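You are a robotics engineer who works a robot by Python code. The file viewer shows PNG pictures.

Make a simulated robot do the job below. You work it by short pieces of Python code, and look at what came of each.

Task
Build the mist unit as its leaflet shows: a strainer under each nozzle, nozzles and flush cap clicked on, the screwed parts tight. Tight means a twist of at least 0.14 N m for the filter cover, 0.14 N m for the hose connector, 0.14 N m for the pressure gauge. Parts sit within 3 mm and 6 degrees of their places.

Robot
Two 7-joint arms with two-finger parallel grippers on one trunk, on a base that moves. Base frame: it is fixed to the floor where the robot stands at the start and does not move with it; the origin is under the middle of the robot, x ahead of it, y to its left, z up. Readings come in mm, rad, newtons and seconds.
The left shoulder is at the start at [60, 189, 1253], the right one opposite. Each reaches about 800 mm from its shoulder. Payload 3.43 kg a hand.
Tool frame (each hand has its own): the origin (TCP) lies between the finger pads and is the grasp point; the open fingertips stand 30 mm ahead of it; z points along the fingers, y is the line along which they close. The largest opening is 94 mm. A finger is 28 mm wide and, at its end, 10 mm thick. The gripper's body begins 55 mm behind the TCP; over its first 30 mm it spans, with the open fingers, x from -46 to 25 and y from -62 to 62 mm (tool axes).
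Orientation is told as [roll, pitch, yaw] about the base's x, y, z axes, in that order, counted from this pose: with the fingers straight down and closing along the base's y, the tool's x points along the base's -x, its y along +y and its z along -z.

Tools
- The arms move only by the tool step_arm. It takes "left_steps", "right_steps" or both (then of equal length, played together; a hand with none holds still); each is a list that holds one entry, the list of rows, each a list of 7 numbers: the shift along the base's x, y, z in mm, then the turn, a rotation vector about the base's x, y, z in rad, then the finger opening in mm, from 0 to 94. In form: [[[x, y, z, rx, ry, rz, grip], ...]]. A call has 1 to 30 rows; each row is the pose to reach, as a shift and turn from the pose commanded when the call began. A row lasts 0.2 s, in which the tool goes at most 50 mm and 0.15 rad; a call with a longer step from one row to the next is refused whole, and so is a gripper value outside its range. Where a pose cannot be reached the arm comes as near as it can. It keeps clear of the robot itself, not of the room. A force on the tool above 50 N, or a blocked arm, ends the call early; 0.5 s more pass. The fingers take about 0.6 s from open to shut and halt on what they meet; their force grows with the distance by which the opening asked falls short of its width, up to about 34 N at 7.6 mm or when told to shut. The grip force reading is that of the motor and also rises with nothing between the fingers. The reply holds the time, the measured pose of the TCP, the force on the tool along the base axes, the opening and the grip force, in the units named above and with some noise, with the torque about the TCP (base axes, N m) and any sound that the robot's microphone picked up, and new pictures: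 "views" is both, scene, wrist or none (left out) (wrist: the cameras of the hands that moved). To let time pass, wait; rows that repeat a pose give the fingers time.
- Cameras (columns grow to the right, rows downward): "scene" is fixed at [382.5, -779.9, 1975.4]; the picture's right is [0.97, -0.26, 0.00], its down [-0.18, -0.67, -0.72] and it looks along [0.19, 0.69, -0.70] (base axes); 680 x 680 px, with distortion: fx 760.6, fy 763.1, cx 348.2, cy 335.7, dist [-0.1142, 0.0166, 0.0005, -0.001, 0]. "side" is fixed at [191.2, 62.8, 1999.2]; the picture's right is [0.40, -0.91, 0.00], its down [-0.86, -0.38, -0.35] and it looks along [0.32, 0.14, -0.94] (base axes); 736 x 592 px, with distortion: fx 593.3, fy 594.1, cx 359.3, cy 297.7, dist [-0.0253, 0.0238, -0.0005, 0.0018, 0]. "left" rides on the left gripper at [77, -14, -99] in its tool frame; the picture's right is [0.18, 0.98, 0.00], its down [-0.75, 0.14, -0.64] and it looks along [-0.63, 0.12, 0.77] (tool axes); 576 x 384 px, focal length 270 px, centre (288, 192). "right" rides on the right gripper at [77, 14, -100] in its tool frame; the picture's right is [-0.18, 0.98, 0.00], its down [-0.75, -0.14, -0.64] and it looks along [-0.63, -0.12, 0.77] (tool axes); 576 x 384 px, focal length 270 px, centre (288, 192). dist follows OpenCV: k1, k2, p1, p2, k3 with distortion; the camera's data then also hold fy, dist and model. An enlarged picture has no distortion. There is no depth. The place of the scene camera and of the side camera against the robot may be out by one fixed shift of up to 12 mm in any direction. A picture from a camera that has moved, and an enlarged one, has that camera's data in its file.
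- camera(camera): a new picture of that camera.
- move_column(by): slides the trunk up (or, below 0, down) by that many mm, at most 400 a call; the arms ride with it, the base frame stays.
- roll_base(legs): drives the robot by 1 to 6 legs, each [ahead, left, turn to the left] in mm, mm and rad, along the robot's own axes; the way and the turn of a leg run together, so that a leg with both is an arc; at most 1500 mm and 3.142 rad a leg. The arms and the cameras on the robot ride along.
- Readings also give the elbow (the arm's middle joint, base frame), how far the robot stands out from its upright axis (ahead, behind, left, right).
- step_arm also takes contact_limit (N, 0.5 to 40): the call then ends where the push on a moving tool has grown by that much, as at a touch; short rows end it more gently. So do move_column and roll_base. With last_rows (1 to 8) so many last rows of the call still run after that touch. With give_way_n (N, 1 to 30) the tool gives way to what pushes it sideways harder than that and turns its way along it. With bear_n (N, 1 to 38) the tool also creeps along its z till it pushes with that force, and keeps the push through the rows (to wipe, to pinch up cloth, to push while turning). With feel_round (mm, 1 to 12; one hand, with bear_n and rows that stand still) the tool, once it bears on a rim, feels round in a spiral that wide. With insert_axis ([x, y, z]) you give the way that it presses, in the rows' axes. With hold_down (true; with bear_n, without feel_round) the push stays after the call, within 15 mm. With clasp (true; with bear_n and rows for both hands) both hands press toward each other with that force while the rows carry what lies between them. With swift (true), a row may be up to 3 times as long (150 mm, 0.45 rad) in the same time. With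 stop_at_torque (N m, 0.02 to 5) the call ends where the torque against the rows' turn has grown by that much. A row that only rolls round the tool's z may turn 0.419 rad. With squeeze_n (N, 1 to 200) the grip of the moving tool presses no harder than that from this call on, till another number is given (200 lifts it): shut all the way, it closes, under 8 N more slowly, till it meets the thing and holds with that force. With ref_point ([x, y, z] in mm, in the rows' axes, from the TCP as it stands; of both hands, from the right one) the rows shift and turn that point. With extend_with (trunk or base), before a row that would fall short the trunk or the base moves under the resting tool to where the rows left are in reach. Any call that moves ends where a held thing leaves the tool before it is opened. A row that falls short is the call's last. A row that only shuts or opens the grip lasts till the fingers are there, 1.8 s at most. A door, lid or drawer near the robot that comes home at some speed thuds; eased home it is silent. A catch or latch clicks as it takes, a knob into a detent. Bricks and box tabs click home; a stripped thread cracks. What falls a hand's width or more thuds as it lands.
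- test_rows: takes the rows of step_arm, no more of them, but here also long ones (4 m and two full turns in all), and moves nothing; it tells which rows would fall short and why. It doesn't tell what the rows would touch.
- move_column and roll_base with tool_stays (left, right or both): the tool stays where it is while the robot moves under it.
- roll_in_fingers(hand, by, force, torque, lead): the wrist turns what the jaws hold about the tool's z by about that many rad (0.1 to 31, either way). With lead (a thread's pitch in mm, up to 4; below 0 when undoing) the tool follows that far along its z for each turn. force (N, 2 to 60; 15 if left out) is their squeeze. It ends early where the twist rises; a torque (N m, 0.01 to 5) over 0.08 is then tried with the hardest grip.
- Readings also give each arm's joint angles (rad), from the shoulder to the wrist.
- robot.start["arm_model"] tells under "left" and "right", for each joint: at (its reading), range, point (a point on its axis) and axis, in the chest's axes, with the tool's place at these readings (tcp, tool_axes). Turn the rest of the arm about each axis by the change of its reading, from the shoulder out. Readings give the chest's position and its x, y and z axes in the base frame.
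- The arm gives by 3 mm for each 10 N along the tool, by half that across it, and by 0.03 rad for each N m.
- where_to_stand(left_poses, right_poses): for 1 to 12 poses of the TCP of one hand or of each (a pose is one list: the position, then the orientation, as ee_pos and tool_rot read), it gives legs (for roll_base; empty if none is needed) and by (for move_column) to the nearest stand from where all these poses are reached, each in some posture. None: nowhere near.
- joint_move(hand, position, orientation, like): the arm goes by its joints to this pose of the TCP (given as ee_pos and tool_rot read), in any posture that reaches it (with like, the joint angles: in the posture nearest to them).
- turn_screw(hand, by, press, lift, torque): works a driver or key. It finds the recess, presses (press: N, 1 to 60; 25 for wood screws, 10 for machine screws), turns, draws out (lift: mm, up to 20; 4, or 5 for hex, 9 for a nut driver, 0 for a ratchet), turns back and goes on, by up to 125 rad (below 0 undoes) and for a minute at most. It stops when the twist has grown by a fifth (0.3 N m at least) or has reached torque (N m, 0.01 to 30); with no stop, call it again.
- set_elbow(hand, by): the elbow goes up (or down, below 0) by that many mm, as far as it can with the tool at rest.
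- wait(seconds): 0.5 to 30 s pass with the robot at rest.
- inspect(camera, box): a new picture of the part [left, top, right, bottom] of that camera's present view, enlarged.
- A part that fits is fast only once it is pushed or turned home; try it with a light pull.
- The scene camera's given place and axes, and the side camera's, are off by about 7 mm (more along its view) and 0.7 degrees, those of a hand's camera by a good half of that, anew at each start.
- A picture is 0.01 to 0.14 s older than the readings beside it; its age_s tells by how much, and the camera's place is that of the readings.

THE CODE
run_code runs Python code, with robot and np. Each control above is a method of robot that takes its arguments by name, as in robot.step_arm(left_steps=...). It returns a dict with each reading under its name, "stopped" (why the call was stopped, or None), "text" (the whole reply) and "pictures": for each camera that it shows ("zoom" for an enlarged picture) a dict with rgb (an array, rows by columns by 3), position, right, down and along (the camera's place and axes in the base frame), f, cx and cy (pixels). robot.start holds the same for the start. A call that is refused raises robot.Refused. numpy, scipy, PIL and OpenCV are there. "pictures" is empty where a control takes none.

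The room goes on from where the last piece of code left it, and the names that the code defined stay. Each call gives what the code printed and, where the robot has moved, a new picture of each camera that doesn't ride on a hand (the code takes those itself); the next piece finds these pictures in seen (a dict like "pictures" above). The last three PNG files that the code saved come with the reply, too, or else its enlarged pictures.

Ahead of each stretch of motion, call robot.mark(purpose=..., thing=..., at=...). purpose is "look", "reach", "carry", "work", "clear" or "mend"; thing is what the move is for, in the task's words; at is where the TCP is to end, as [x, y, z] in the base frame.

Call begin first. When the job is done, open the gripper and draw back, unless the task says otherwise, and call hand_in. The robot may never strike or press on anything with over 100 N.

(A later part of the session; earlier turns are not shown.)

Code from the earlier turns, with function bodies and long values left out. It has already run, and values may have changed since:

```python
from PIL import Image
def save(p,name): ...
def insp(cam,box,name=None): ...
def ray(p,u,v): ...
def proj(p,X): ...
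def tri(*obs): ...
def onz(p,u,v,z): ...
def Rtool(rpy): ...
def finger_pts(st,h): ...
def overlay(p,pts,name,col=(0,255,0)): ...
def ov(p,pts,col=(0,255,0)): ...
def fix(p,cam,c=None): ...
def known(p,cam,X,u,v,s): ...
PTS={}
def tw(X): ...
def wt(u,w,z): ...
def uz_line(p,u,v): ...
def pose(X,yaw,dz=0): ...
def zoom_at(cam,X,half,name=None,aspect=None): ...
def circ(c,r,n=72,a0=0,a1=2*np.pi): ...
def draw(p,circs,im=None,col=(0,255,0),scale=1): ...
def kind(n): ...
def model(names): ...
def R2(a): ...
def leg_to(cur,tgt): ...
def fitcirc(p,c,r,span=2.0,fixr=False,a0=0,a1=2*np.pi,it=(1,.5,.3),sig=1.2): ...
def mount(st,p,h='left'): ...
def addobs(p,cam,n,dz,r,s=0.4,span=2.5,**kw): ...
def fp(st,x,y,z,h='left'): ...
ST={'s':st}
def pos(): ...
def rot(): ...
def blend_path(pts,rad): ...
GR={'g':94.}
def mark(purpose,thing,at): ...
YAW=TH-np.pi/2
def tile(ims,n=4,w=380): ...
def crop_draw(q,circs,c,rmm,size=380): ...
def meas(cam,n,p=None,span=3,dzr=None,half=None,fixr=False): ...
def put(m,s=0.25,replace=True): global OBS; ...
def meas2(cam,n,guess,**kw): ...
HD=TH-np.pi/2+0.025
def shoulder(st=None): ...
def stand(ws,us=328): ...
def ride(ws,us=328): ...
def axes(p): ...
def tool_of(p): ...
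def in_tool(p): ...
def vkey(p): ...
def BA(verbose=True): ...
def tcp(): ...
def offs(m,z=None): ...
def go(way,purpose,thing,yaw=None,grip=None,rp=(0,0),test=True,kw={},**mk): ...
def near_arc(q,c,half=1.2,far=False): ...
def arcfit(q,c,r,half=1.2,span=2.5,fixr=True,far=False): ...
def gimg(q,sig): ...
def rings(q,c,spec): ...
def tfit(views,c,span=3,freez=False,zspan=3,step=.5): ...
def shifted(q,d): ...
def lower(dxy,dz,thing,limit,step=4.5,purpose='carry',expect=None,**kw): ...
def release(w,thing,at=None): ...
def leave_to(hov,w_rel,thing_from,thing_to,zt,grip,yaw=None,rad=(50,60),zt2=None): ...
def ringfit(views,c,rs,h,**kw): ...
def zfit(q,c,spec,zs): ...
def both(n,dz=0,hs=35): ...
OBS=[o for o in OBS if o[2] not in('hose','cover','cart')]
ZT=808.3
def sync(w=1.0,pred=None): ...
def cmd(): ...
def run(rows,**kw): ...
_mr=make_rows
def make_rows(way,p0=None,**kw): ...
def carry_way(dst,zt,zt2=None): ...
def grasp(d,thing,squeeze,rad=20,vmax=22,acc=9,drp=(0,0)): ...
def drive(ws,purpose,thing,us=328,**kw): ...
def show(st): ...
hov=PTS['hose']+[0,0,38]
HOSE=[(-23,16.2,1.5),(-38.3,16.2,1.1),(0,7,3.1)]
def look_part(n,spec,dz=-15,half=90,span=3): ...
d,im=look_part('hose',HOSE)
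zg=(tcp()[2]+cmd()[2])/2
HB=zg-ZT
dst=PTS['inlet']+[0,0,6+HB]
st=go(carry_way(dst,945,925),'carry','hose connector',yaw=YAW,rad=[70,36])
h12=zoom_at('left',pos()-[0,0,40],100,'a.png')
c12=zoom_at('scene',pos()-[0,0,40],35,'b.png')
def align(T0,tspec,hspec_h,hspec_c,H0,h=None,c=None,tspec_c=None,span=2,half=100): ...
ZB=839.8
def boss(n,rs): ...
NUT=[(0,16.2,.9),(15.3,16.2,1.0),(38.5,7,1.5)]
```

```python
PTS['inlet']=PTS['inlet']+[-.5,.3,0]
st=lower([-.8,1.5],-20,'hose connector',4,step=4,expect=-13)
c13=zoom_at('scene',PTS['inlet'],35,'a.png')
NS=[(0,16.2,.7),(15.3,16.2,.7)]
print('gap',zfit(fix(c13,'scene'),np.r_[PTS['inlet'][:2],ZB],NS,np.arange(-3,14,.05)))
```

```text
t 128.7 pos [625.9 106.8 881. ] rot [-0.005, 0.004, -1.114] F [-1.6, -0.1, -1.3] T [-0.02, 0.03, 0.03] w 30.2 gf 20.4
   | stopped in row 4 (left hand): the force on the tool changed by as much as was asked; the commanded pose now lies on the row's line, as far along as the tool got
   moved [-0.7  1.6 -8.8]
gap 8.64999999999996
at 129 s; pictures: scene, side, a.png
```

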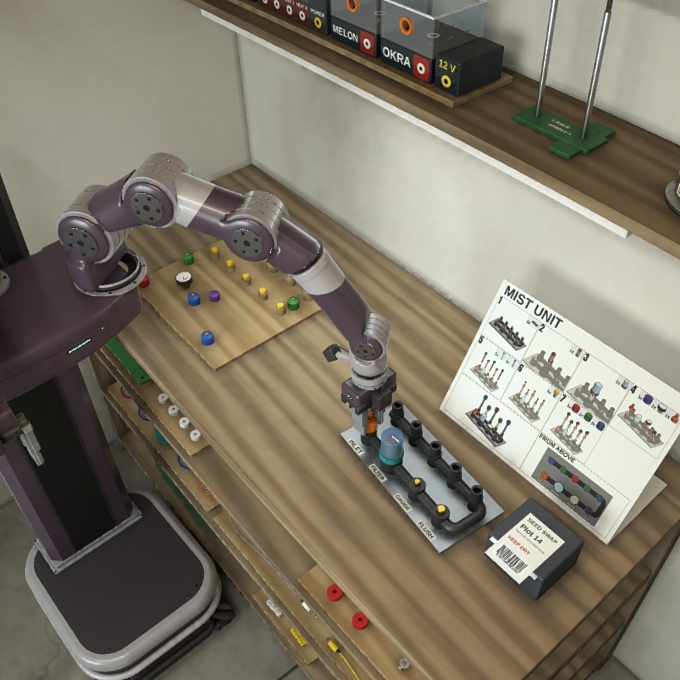

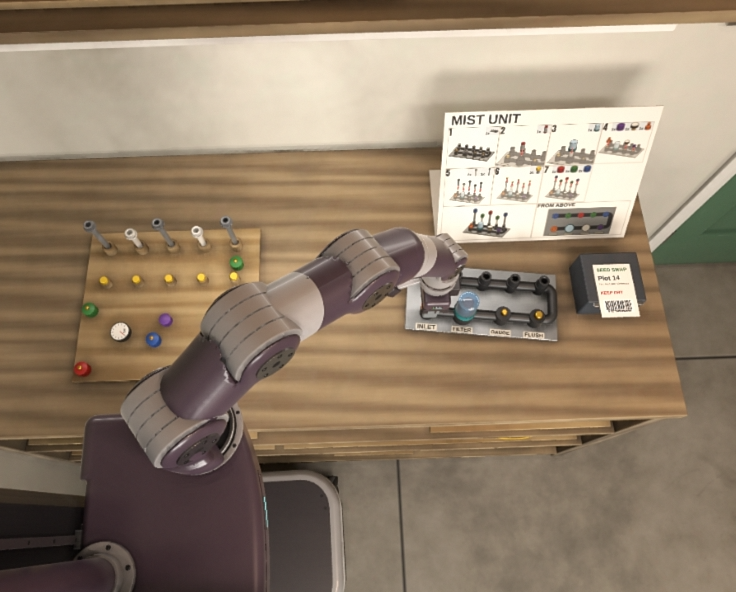

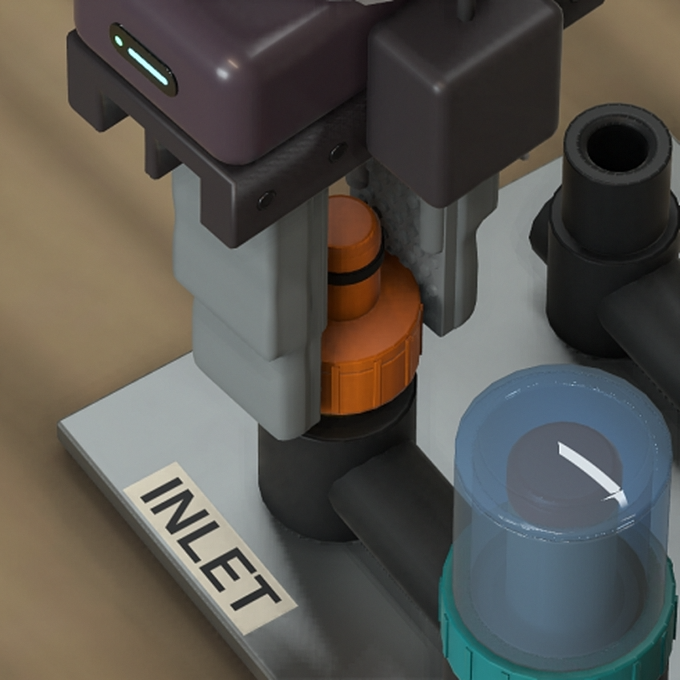

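```python
def turn(angle,thing,bear=4,tq=.12,step=.3):
    n=int(np.ceil(abs(angle)/step));mark('work',thing,pos()-[0,0,1])
    rows=[[0,0,0,0,0,float(-angle*(i+1)/n),GR['g']] for i in range(n)]
    y0=rot()[2];st=run(rows,bear_n=bear,stop_at_torque=tq);print('   turned %.2f'%((y0-rot()[2])%(2*np.pi)),st['left_joint angles']);return st
print(st['left_joint angles'])
st=turn(2.15,'hose connector')
c14=zoom_at('scene',PTS['inlet'],35,'a.png')
print('gap',zfit(fix(c14,'scene'),np.r_[PTS['inlet'][:2],ZB],NS,np.arange(-3,14,.05)))
```

```text
[0.604, 1.014, 0.634, 0.887, 0.002, 0.613, -0.632]
t 130.8 pos [627.5 106.4 877.8] rot [-0.006, 0.001, 3.02] F [2.3, -2.9, 0.6] T [0.06, 0.03, 0.01] w 30.2 gf 20.1
   turned 2.15 [0.602, 1.031, 0.613, 0.897, -0.007, 0.599, -2.772]
gap -3.0
at 131 s; pictures: scene, side, a.png
```

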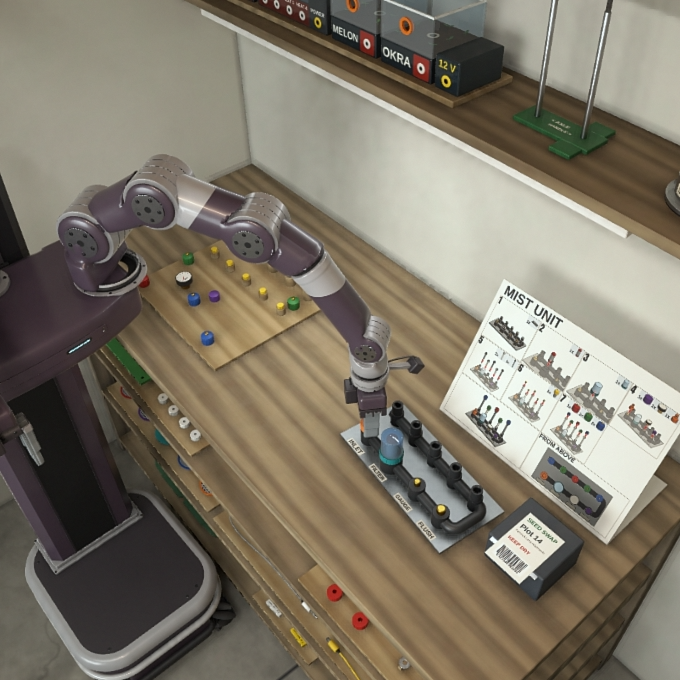

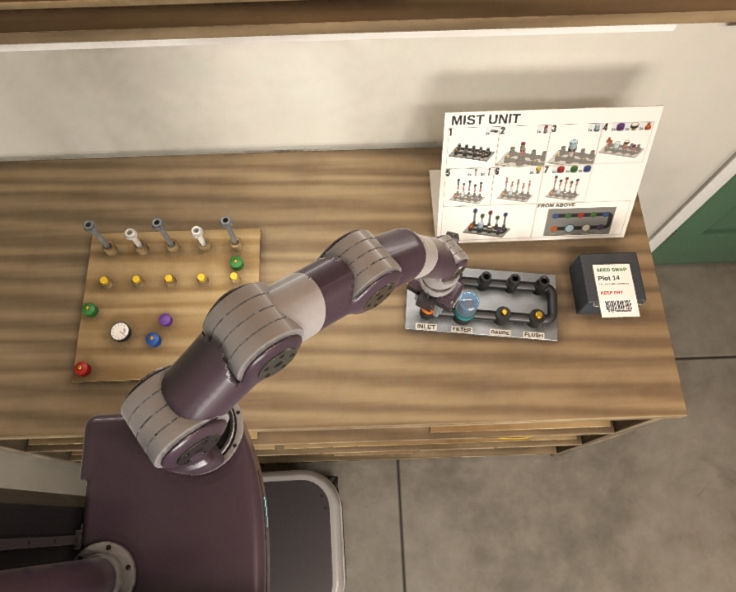

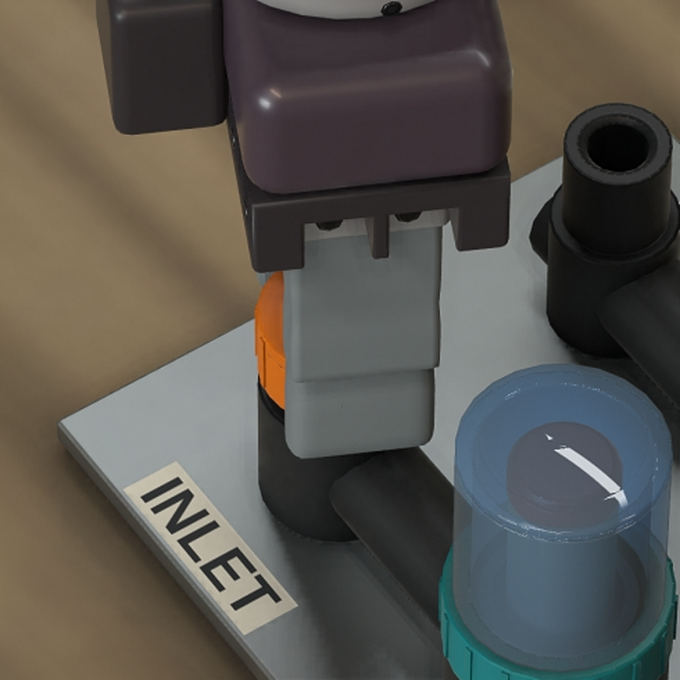

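```python
def hand_gap(n,tspec,hspec,name='a.png',zs=np.arange(-3,12,.05)):
    h=zoom_at('left',PTS[n],90);q=fix(h,'left');cn,i1=tfit([(q,tspec)],PTS[n],span=2.5);q=shifted(q,cn-PTS[n])
    c=np.r_[PTS[n][:2],ZB];g=zfit(q,c,hspec,zs);print('shift',cn-PTS[n],'gap',round(g,2))
    im=draw(q,[(c+[0,0,g+dz],r) for dz,r,_ in hspec]+[(c,15)],scale=1.5);Image.fromarray(im).save(name);return g
hand_gap('inlet',[(806.5-PTS['inlet'][2],15,1.3),(ZB-PTS['inlet'][2],15,1.2)],NUT);print(tcp(),tcp()[2]-HB-ZB)
```

```text
shift [0.5 0.3 0. ] gap -2.65
[627.6 106.6 877.6] 4.842697968303014
at 131 s; pictures: a.png
```

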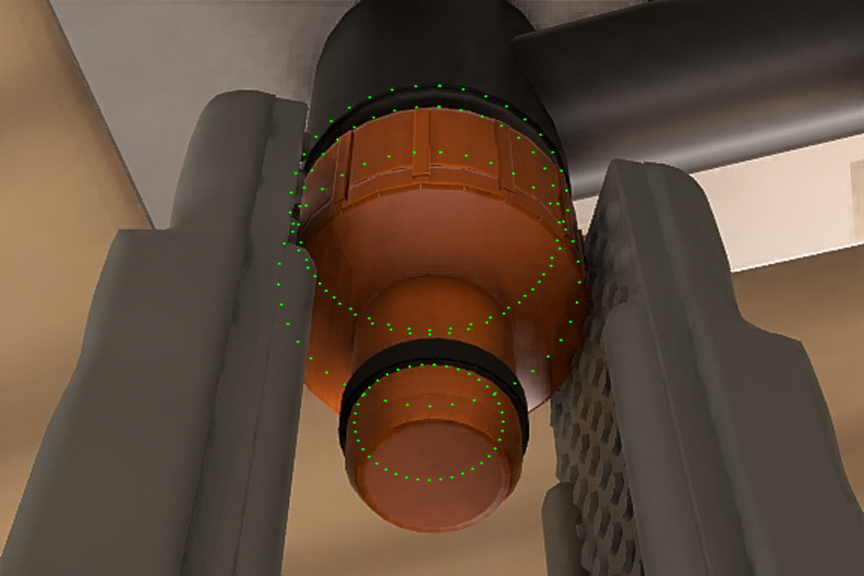

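```python
def screw(thing,by,lead=2,tq=.21,dz=5):
    mark('work',thing,pos()-[0,0,dz])
    st=robot.roll_in_fingers(hand='left',by=by,force=15,torque=tq,lead=lead);ST['s']=st;show(st);print(st['left_joint angles'])
    sync();GR['g']=float(st['left_gripper_width']);GR['rp']=rot()[:2]*.8+[.002,0];return st
st=screw('hose connector',24)
c15=zoom_at('scene',PTS['inlet'],35,'a.png');zoom_at('left',PTS['inlet'],90,'b.png');print(tcp()[2]-HB-ZB)
for n in['s5','flush']:
    m=meas('scene',n,span=2);print(n,m['c']-PTS[n],m['e'])
```

```text
t 204.6 pos [625.8 105.1 872.1] rot [0.001, 0.009, -0.62] F [0.9, -0.2, 0.3] T [-0.01, 0.0, 0.0] w 47.6 gf 0.1
   | left_mean force: [-0.12, 0.17, -0.05] | fingers rolled: 16.93 | strokes: 8 | stopped: the twist at the wrist rose to the torque asked for
[0.6, 1.105, 0.469, 1.002, -0.002, 0.576, -0.133]
-0.7570798479711129
s5 [-0.2  0.   0. ] 0.12064235116788588
flush [-0.3  0.1  0. ] 0.11212059306867732
at 205 s; pictures: scene, side, a.png, b.png
```

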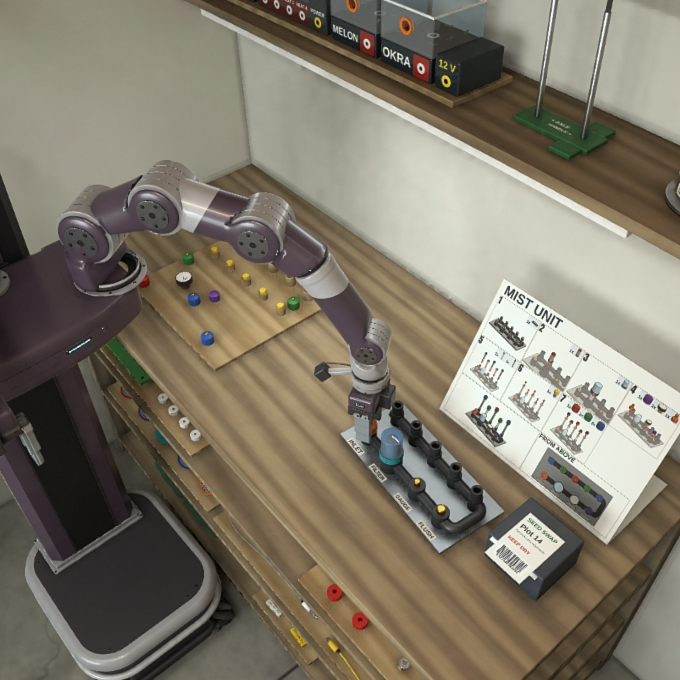

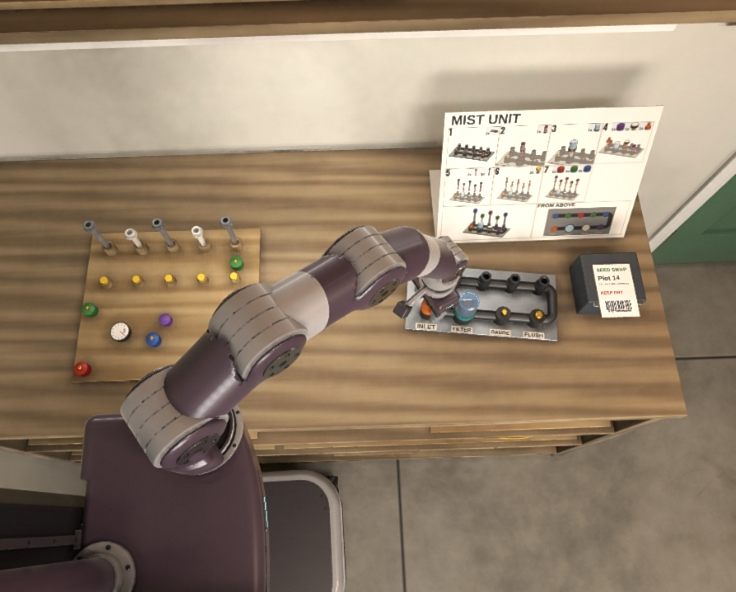

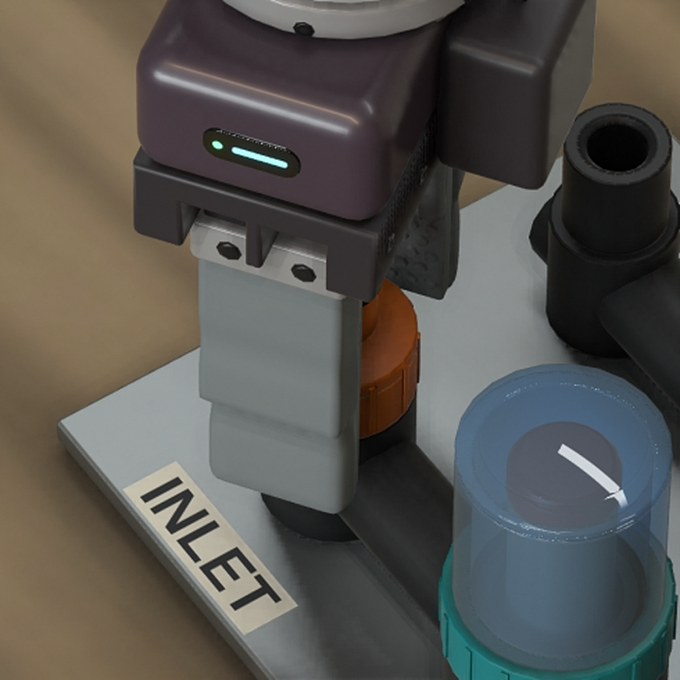

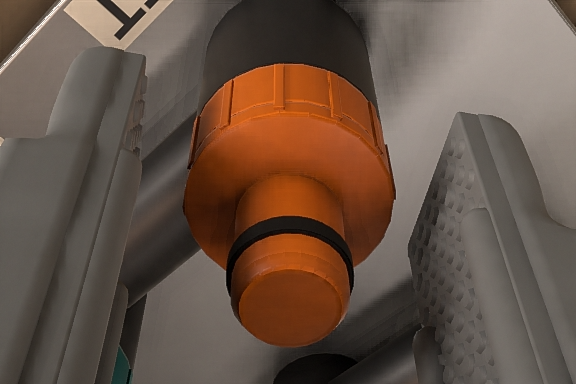

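```python
def pre_pos(X,ws,us=328):
    "where the hand must be now, so that it is at X after the drive"
    b=ST['s']['robot x, y, heading'];t=stand(ws,us)
    return np.r_[np.array(b[:2])+R2(b[2]-t[2])@(np.array(X[:2])-np.array(t[:2])),X[2]],b[2]-t[2]
hov=PTS['gaugetop']+[0,0,42]
pre,dy=pre_pos(hov,260)
st=go(carry_way(pre,960,940),'reach','pressure gauge',yaw=YAW+dy,grip=58,rad=[45,60],rspan=(.12,.9))
assert st is not None
drive(260,'reach','pressure gauge');print(hov,tcp(),ST['s']['left_joint angles'])
GAU=[(0,18.1,3.1),(-14.2,20,1.0)]
d,im=look_part('gaugetop',GAU,dz=-8,span=4);Image.fromarray(im[0]).save('a.png')
zoom_at('scene',PTS['inlet']*.5+PTS['filter']*.5,40,'b.png');
```

```text
t 208.7 pos [343.8 622.9 880.7] rot [-0.001, 0.001, -1.111] F [-0.2, 0.6, -0.9] T [-0.04, 0.03, 0.0] w 58.1 gf 0.1
t 210.1 pos [317.3 673.5 879.9] rot [-0.001, -0.002, -1.11] F [-1.2, 1.4, -0.4] T [-0.02, -0.03, -0.01] w 58.1 gf 0.1
   shoulder [328.7 255.8] heading err 0.001
[318.6 668.2 880.2] [316.5 674.  879.7] [2.224, 0.642, 0.88, 1.491, -0.007, 0.127, -2.239]
gaugetop hand camera offset [  2.3  -6.1 -41.4] by map [  2.1  -5.8 -41.4]
at 210 s; pictures: scene, side, a.png, b.png
```

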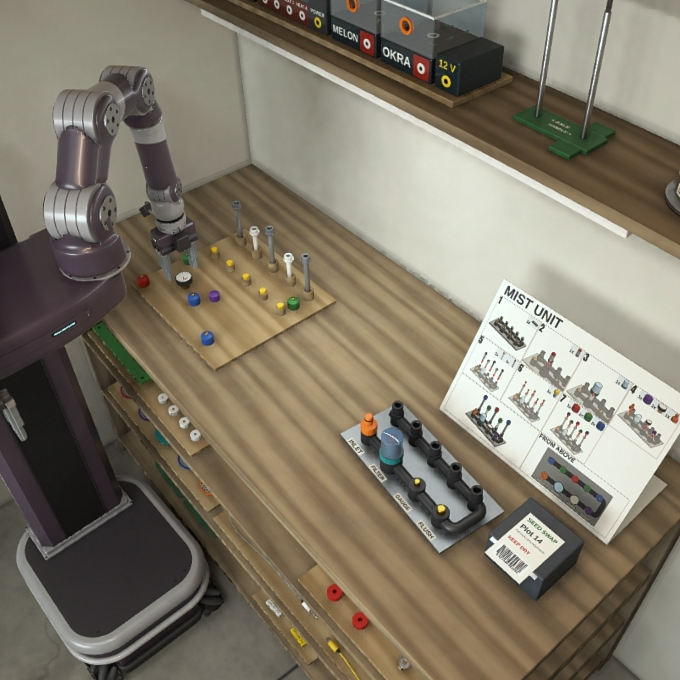

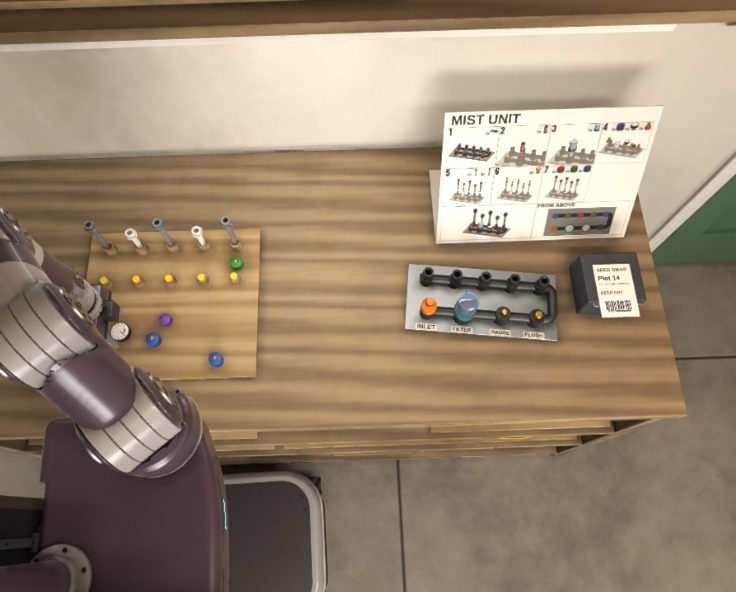

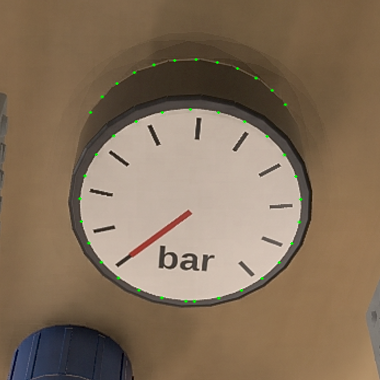

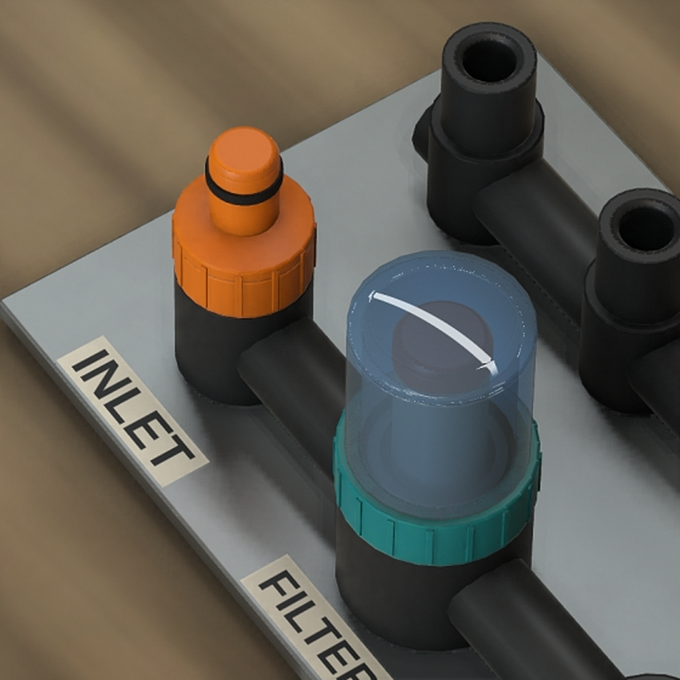

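```python
st=grasp([2.2,-6.0,850-879.6],'pressure gauge',20)
zg=(tcp()[2]+cmd()[2])/2;print('grip z',zg)
assert 36<st['left_gripper_width']<43
HB=zg-ZT
dst=PTS['gauge']+[0,0,6+HB]
mid=wt(590,60,960)
st=go([cmd()+[0,0,90],mid],'carry','pressure gauge',rad=[75]);assert st is not None
drive(144,'carry','pressure gauge')
st=go([np.r_[dst[:2],962],dst],'carry','pressure gauge',yaw=YAW,rad=[40]);print(dst,cmd(),tcp(),st['left_joint angles'])
h16=zoom_at('left',pos()-[0,0,45],110,'b.png');c16=zoom_at('scene',pos()-[0,0,45],35,'c.png')
GH=[(0,10,.9),(15.7,20,.9),(29.9,18.1,1.0)]
d=align(PTS['gauge'],boss('gauge',6),[(15.7,20,.9),(29.9,18.1,2.0)],GH,tcp()-[0,0,HB],h=h16,c=c16)
```

```text
t 212.9 pos [319.4 665.7 850.8] rot [0.0, 0.005, -1.11] F [0.3, 0.1, -0.7] T [-0.01, -0.02, 0.01] w 38.9 gf 19.8
grip z 850.3836255698932
t 216.4 pos [504.  314.5 958.7] rot [0.001, 0.003, -1.109] F [0.1, 0.6, -1.2] T [-0.02, 0.01, 0.01] w 38.9 gf 20.2
t 218.1 pos [552.9 212.7 958.8] rot [-0.001, 0.007, -1.111] F [0.3, 1.1, -0.8] T [-0.02, 0.02, -0.03] w 38.9 gf 19.9
   shoulder [326.3 145.4] heading err -0.002
t 220.5 pos [675.8 -39.8 899.2] rot [0.0, 0.003, -1.109] F [0.4, 0.3, -0.8] T [0.0, 0.0, 0.01] w 38.9 gf 20.5
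[676.7 -38.7 898.7] [676.3 -38.9 898.9] [675.6 -39.3 899.3] [0.469, 1.365, 0.192, 0.705, -0.002, 0.881, -0.49]
target shift hand [-0.7  1.8] scene [-0.2 -0.6] | held [674.4 -38.3 859.7] rel. TCP [ -1.8   2.3 -39.7] | to go [ 2.3 -0.4 -9.1]
at 220 s; pictures: scene, side, b.png, c.png, a.png
```

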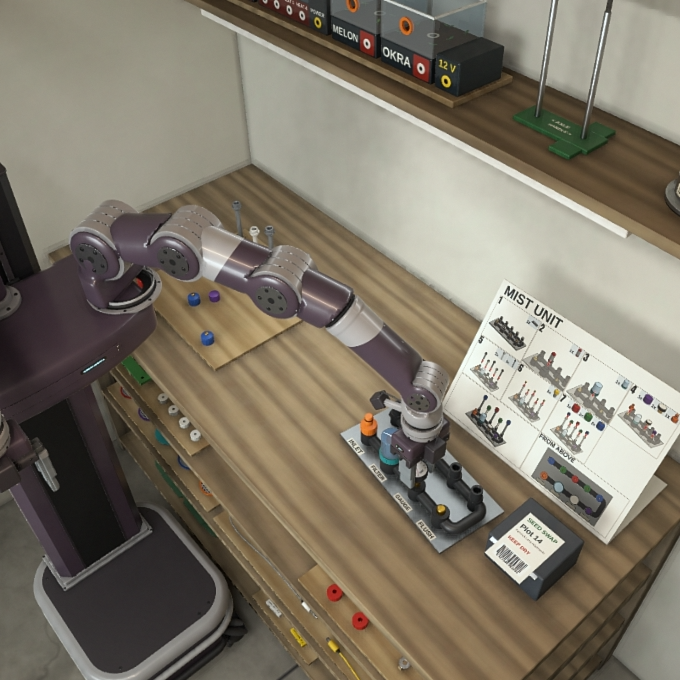

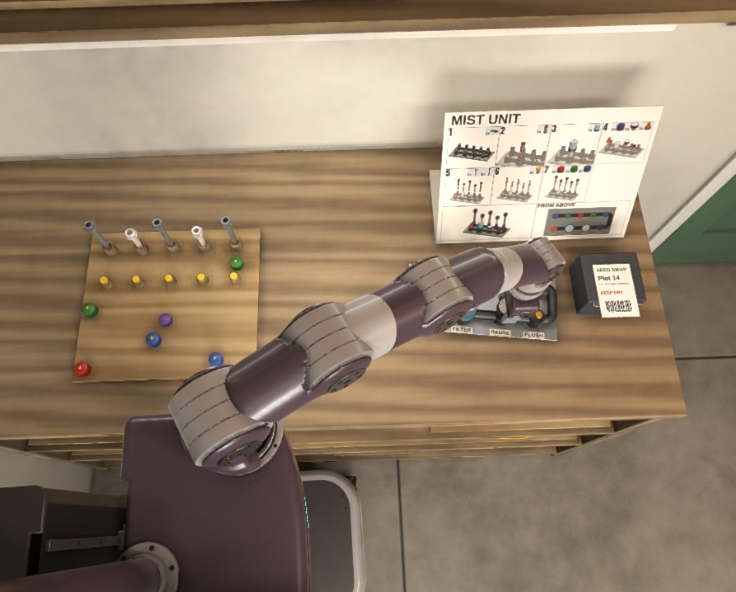

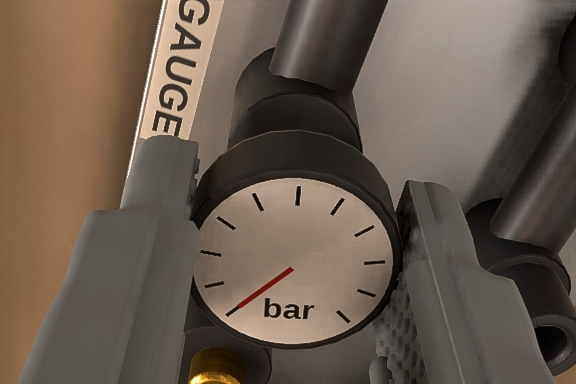

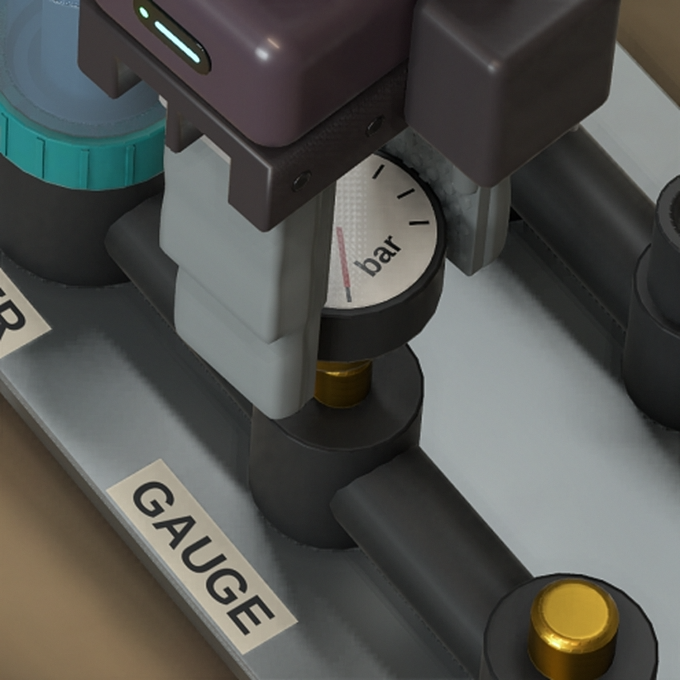

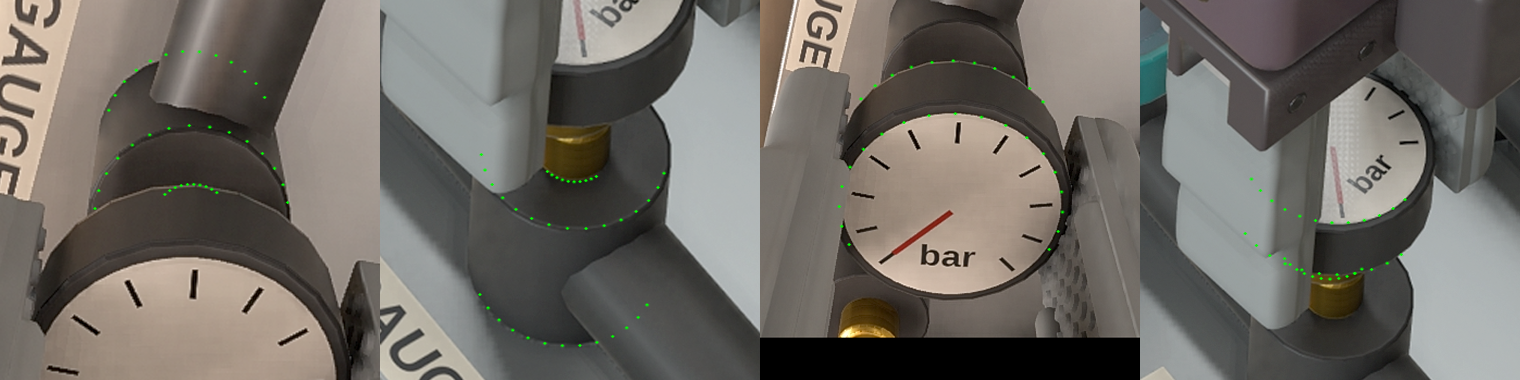

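```python
P,R=tool_of(h16);qh=fix(h16,'left');qc=fix(c16,'scene')
zd=P[2]-HB+29.9
c,r,e=fitcirc(qh,np.r_[P[:2],zd],18.1,span=2);print('dial rel. TCP',c-P,r,e)
ms_=[meas('left','s3',span=2.5),meas('left','flush',span=2.5),meas('left','s2',span=2.5)]
for m in ms_: print(m['n'],m['c']-PTS[m['n']],m['r'],m['e'])
d0=qc['position']-c;a=np.arctan2(d0[1],d0[0])
zc_=(tcp()[2]+cmd()[2])/2-HB+29.9
c2,r2,e2=fitcirc(qc,np.r_[tcp()[:2],zc_],18.1,span=2,fixr=True,a0=a-.1,a1=a+2.4);print('dial in scene',c2,e2,'to go',PTS['gauge']-c2)
Image.fromarray(tile([crop_draw(qh,[(c,r)],c,26),crop_draw(qc,[(c2,r2)],c2,26)]+[m['im'] for m in ms_],n=5,w=320)).save('a.png')
print(P,tcp(),cmd(),PTS['gauge'])
```

```text
dial rel. TCP [ -1.    1.5 -12.2] 18.10859258684887 0.042701202968337806
s3 [-0.3  0.8  0. ] 10.97598279029124 0.058485071405295755
flush [ 0.5 -0.7  0. ] 6.263916444147438 0.05584658867347764
s2 [0.1 0.7 0. ] 10.69523302437283 0.14650400655795834
dial in scene [674.6 -37.3 886.9] 0.033984657567583974 to go [  2.1  -1.3 -36.3]
[675.5 -38.8 899.4] [675.6 -39.3 899.3] [676.3 -38.9 898.9] [676.7 -38.7 850.6]
at 220 s; pictures: a.png
```

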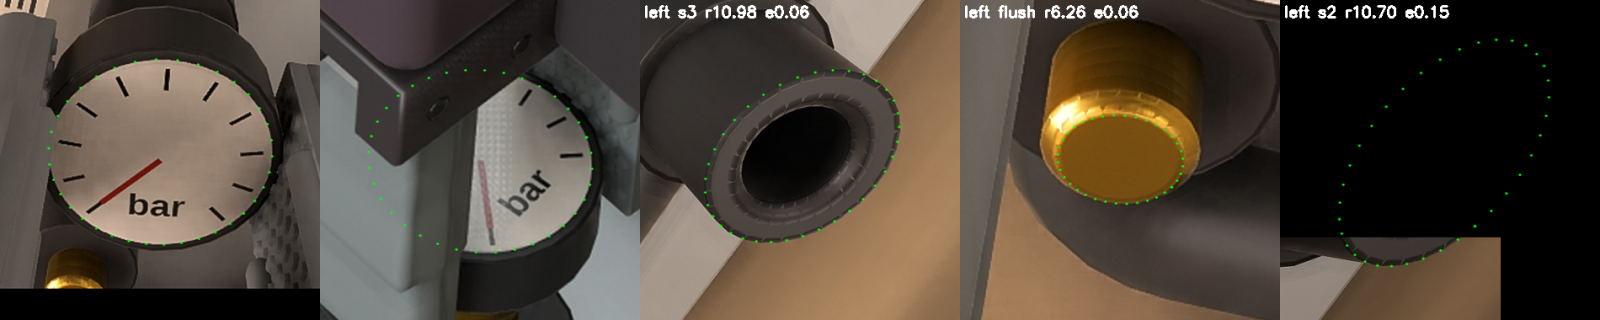

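```python
st=lower([2.1,-1.4],-18,'pressure gauge',4,step=3.6,expect=-11)
gap=tcp()[2]-HB-ZB;print('gap by hand height',gap)
def turn(angle,thing,bear=4,tq=.12,step=.3,**kw):
    n=int(np.ceil(abs(angle)/step));mark('work',thing,pos()-[0,0,1])
    rows=[[0,0,0,0,0,float(-angle*(i+1)/n),GR['g']] for i in range(n)]
    y0=rot()[2];st=run(rows,bear_n=bear,stop_at_torque=tq,**kw);sync();print('   turned %.2f'%((y0-rot()[2])%(2*np.pi)),st['left_joint angles']);return st
if gap<10:
    st=turn(2.3,'pressure gauge',ref_point=[-1.0,1.5,0])
    print('gap by hand height',tcp()[2]-HB-ZB,tcp()-PTS['gauge'])
h17=zoom_at('left',pos()-[0,0,40],110,'a.png');c17=zoom_at('scene',pos()-[0,0,40],35,'b.png')
```

```text
t 221.8 pos [678.3 -40.3 892.7] rot [-0.002, 0.003, -1.109] F [0.4, -0.8, 0.2] T [-0.06, 0.0, 0.01] w 38.9 gf 19.8
   | stopped in row 4 (left hand): the force on the tool changed by as much as was asked; the commanded pose now lies on the row's line, as far along as the tool got
   moved [ 2.5 -0.5 -6.5]
gap by hand height 10.577897994354544
at 222 s; pictures: scene, side, a.png, b.png
```

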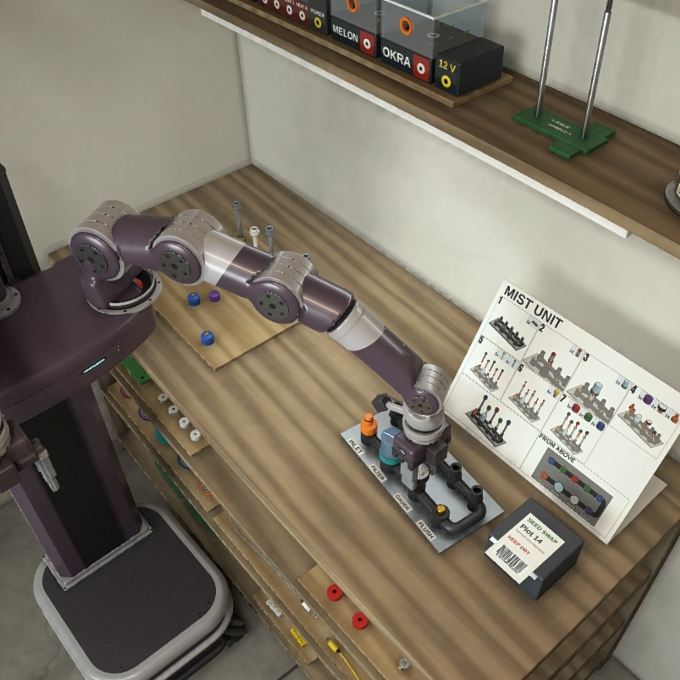

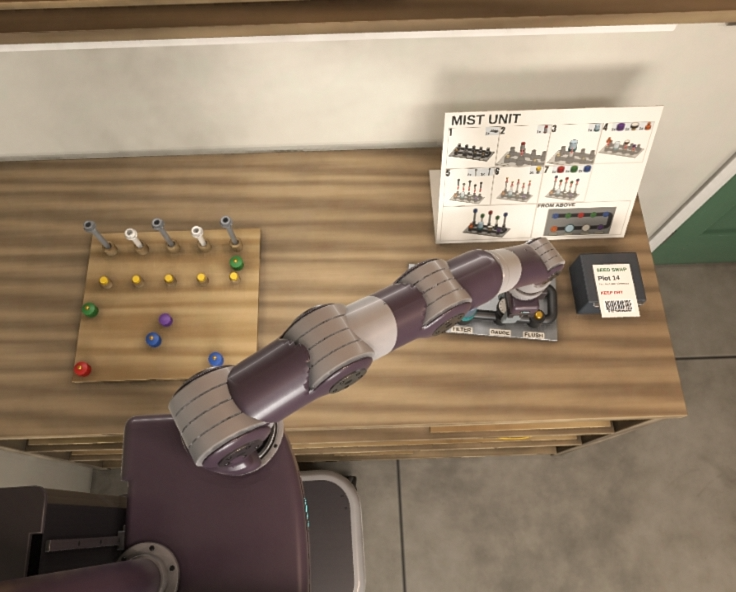

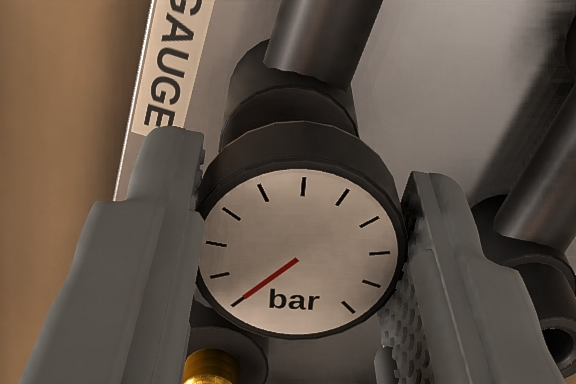

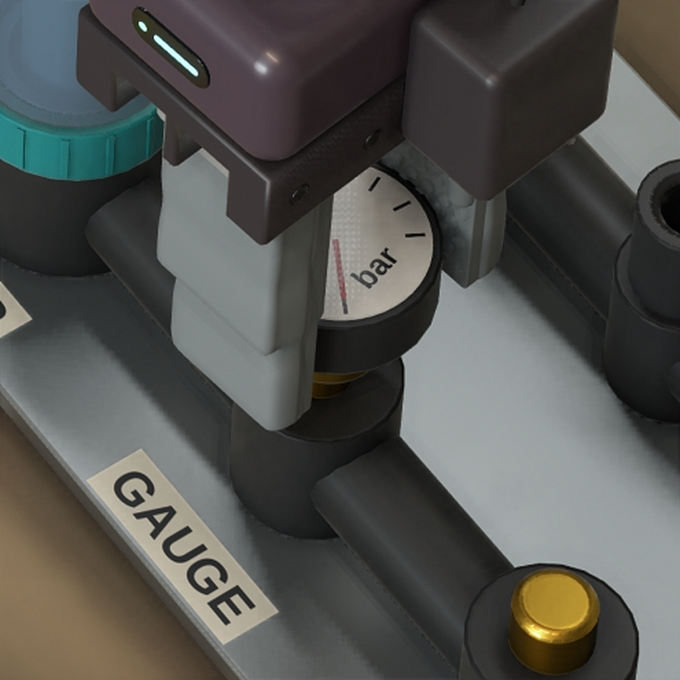

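```python
def dial(h,c):
    P,R=tool_of(h);qh=fix(h,'left');qc=fix(c,'scene')
    ch,r,e=fitcirc(qh,np.r_[P[:2],P[2]-HB+29.9]+[-1,1.5,0],18.1,span=2)
    m=meas('left','s3',span=2.5);m2=meas('left','flush',span=2.5);sh=(m['c']-PTS['s3']+m2['c']-PTS['flush'])/2
    d0=qc['position']-ch;a=np.arctan2(d0[1],d0[0])
    c2,r2,e2=fitcirc(qc,ch-sh,18.1,span=2,fixr=True,a0=a-.1,a1=a+2.4)
    q2=shifted(qh,sh);X,ee=tri((q2,*proj(qh,ch)),(qc,*proj(qc,c2)))
    print('rel TCP',ch-P,'r',r,'shift',sh,'dial',X,ee,'off axis',(X-PTS['gauge'])[:2],'gap',X[2]-29.9-ZB)
dial(h17,c17)
zoom_at('scene',PTS['gauge'],15,'a.png');
```

```text
rel TCP [ -1.    1.5 -12.2] r 18.100469694762992 shift [0.9 0.  0. ] dial [677.8 -37.8 879.7] [0. 0.] off axis [1.1 0.8] gap 10.00909183604324
at 222 s; pictures: a.png
```

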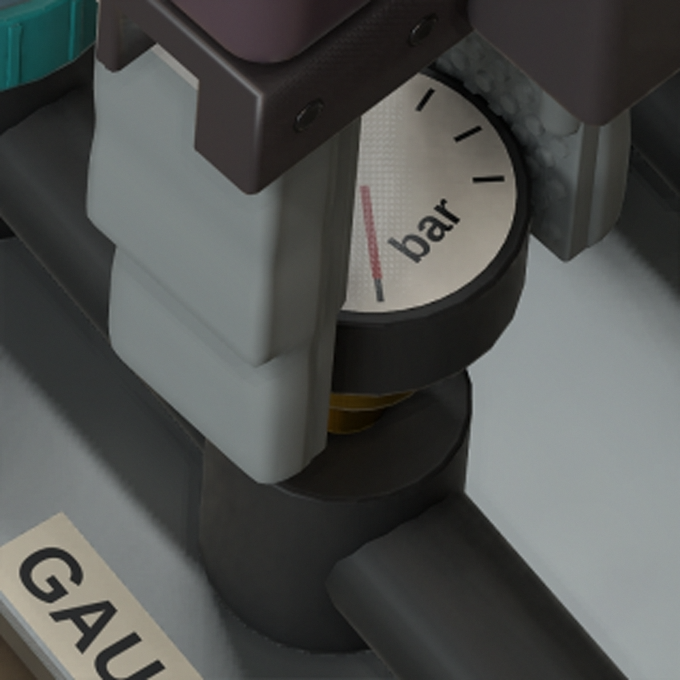

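```python
st=lower([-1.1,-.9],-9,'pressure gauge',5,step=2.25,expect=-5)
h18=zoom_at('left',pos()-[0,0,40],110);c18=zoom_at('scene',pos()-[0,0,40],35,'b.png');dial(h18,c18)
```

```text
t 223.1 pos [677.6 -41.4 887.3] rot [-0.001, 0.002, -1.108] F [-0.6, 1.3, -1.1] T [-0.04, -0.02, -0.01] w 38.9 gf 20.1
   | stopped in row 4 (left hand): the force on the tool changed by as much as was asked; the commanded pose now lies on the row's line, as far along as the tool got
   moved [-0.7 -1.1 -5.4]
rel TCP [ -1.    1.5 -12.2] r 18.115912737254416 shift [-1.4  0.5  0. ] dial [676.7 -38.5 875. ] [0.2 0.2] off axis [0.  0.2] gap 5.347877387958306
at 223 s; pictures: scene, side, b.png
```

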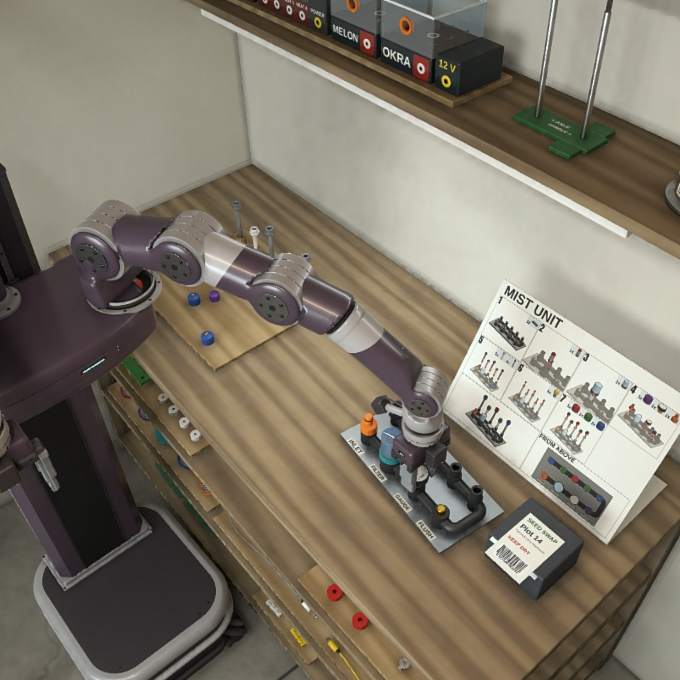

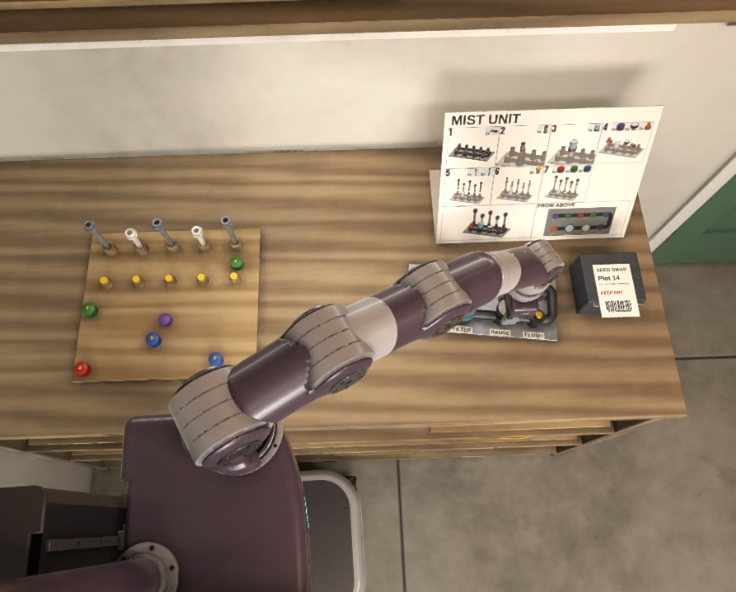

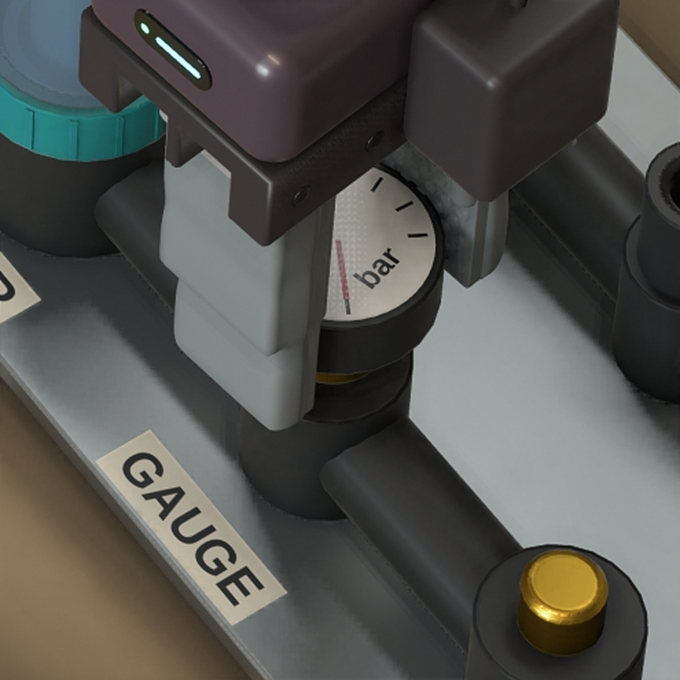

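```python
st=turn(2.3,'pressure gauge',ref_point=[-1.0,1.5,0])
assert not st['stopped']
d=np.r_[PTS['gauge'][:2]-(cmd()[:2]*.5+tcp()[:2]*.5),0];dexp=np.r_[R2(-2.3)@np.array([-1.0,1.5]),0];print('recentre',d,dexp)
d=(d+dexp)/2+[0,0,.8]
mark('work','pressure gauge',cmd()+d)
rows=[[0,0,0,0,0,0,48.]]+[[float(x) for x in np.r_[d*min(1,(i+1)/3),0,0,0,48]] for i in range(1)]
n=8;rows=[[0,0,0,0,0,0,48.]]+[[0,0,0,0,0,0,48.]][:0]+[[float(x) for x in np.r_[d,0,0,0.14,48]]]+[[float(x) for x in np.r_[d,0,0,0.14+0.41*(i+1),48]] for i in range(7)]
print(robot.test_rows(left_steps=[rows])['text']);run(rows)
st=screw('pressure gauge',22,dz=4.6)
print('gap by hand height',tcp()[2]-HB-ZB)
h19=zoom_at('left',pos()-[0,0,30],110,'a.png');c19=zoom_at('scene',PTS['gauge'],35,'b.png')
for n in['s5','flush']:
    m=meas('scene',n,span=2);print(n,m['c']-PTS[n],m['e'])
```

```text
t 225.2 pos [675.3 -39.2 886.1] rot [-0.002, 0.003, 2.872] F [0.7, 0.3, 3.0] T [0.05, -0.01, 0.03] w 38.9 gf 19.9
   turned 2.30 [0.469, 1.4, 0.187, 0.686, -0.003, 0.866, -2.793]
recentre [0.5 0.3 0. ] [ 1.8 -0.3  0. ]
every row is in reach
t 227.9 pos [675.9 -39.6 885.9] rot [0.005, 0.007, -0.396] F [-0.5, -0.1, 0.5] T [-0.02, 0.0, 0.02] w 48.5 gf 0.1
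t 293.9 pos [677.  -41.2 880.7] rot [0.003, 0.019, -0.231] F [0.6, -0.4, -0.6] T [-0.01, 0.0, 0.02] w 58.7 gf 0.1
   | left_mean force: [0.27, 0.57, 0.07] | fingers rolled: 16.319 | strokes: 8 | stopped: the twist at the wrist rose to the torque asked for
[0.475, 1.471, 0.131, 0.635, 0.007, 0.92, 0.379]
gap by hand height -1.4649306201521313
s5 [-0.3  0.1  0. ] 0.13334798090879027
flush [-0.2 -0.   0. ] 0.09289703766714999
at 294 s; pictures: scene, side, a.png, b.png
```

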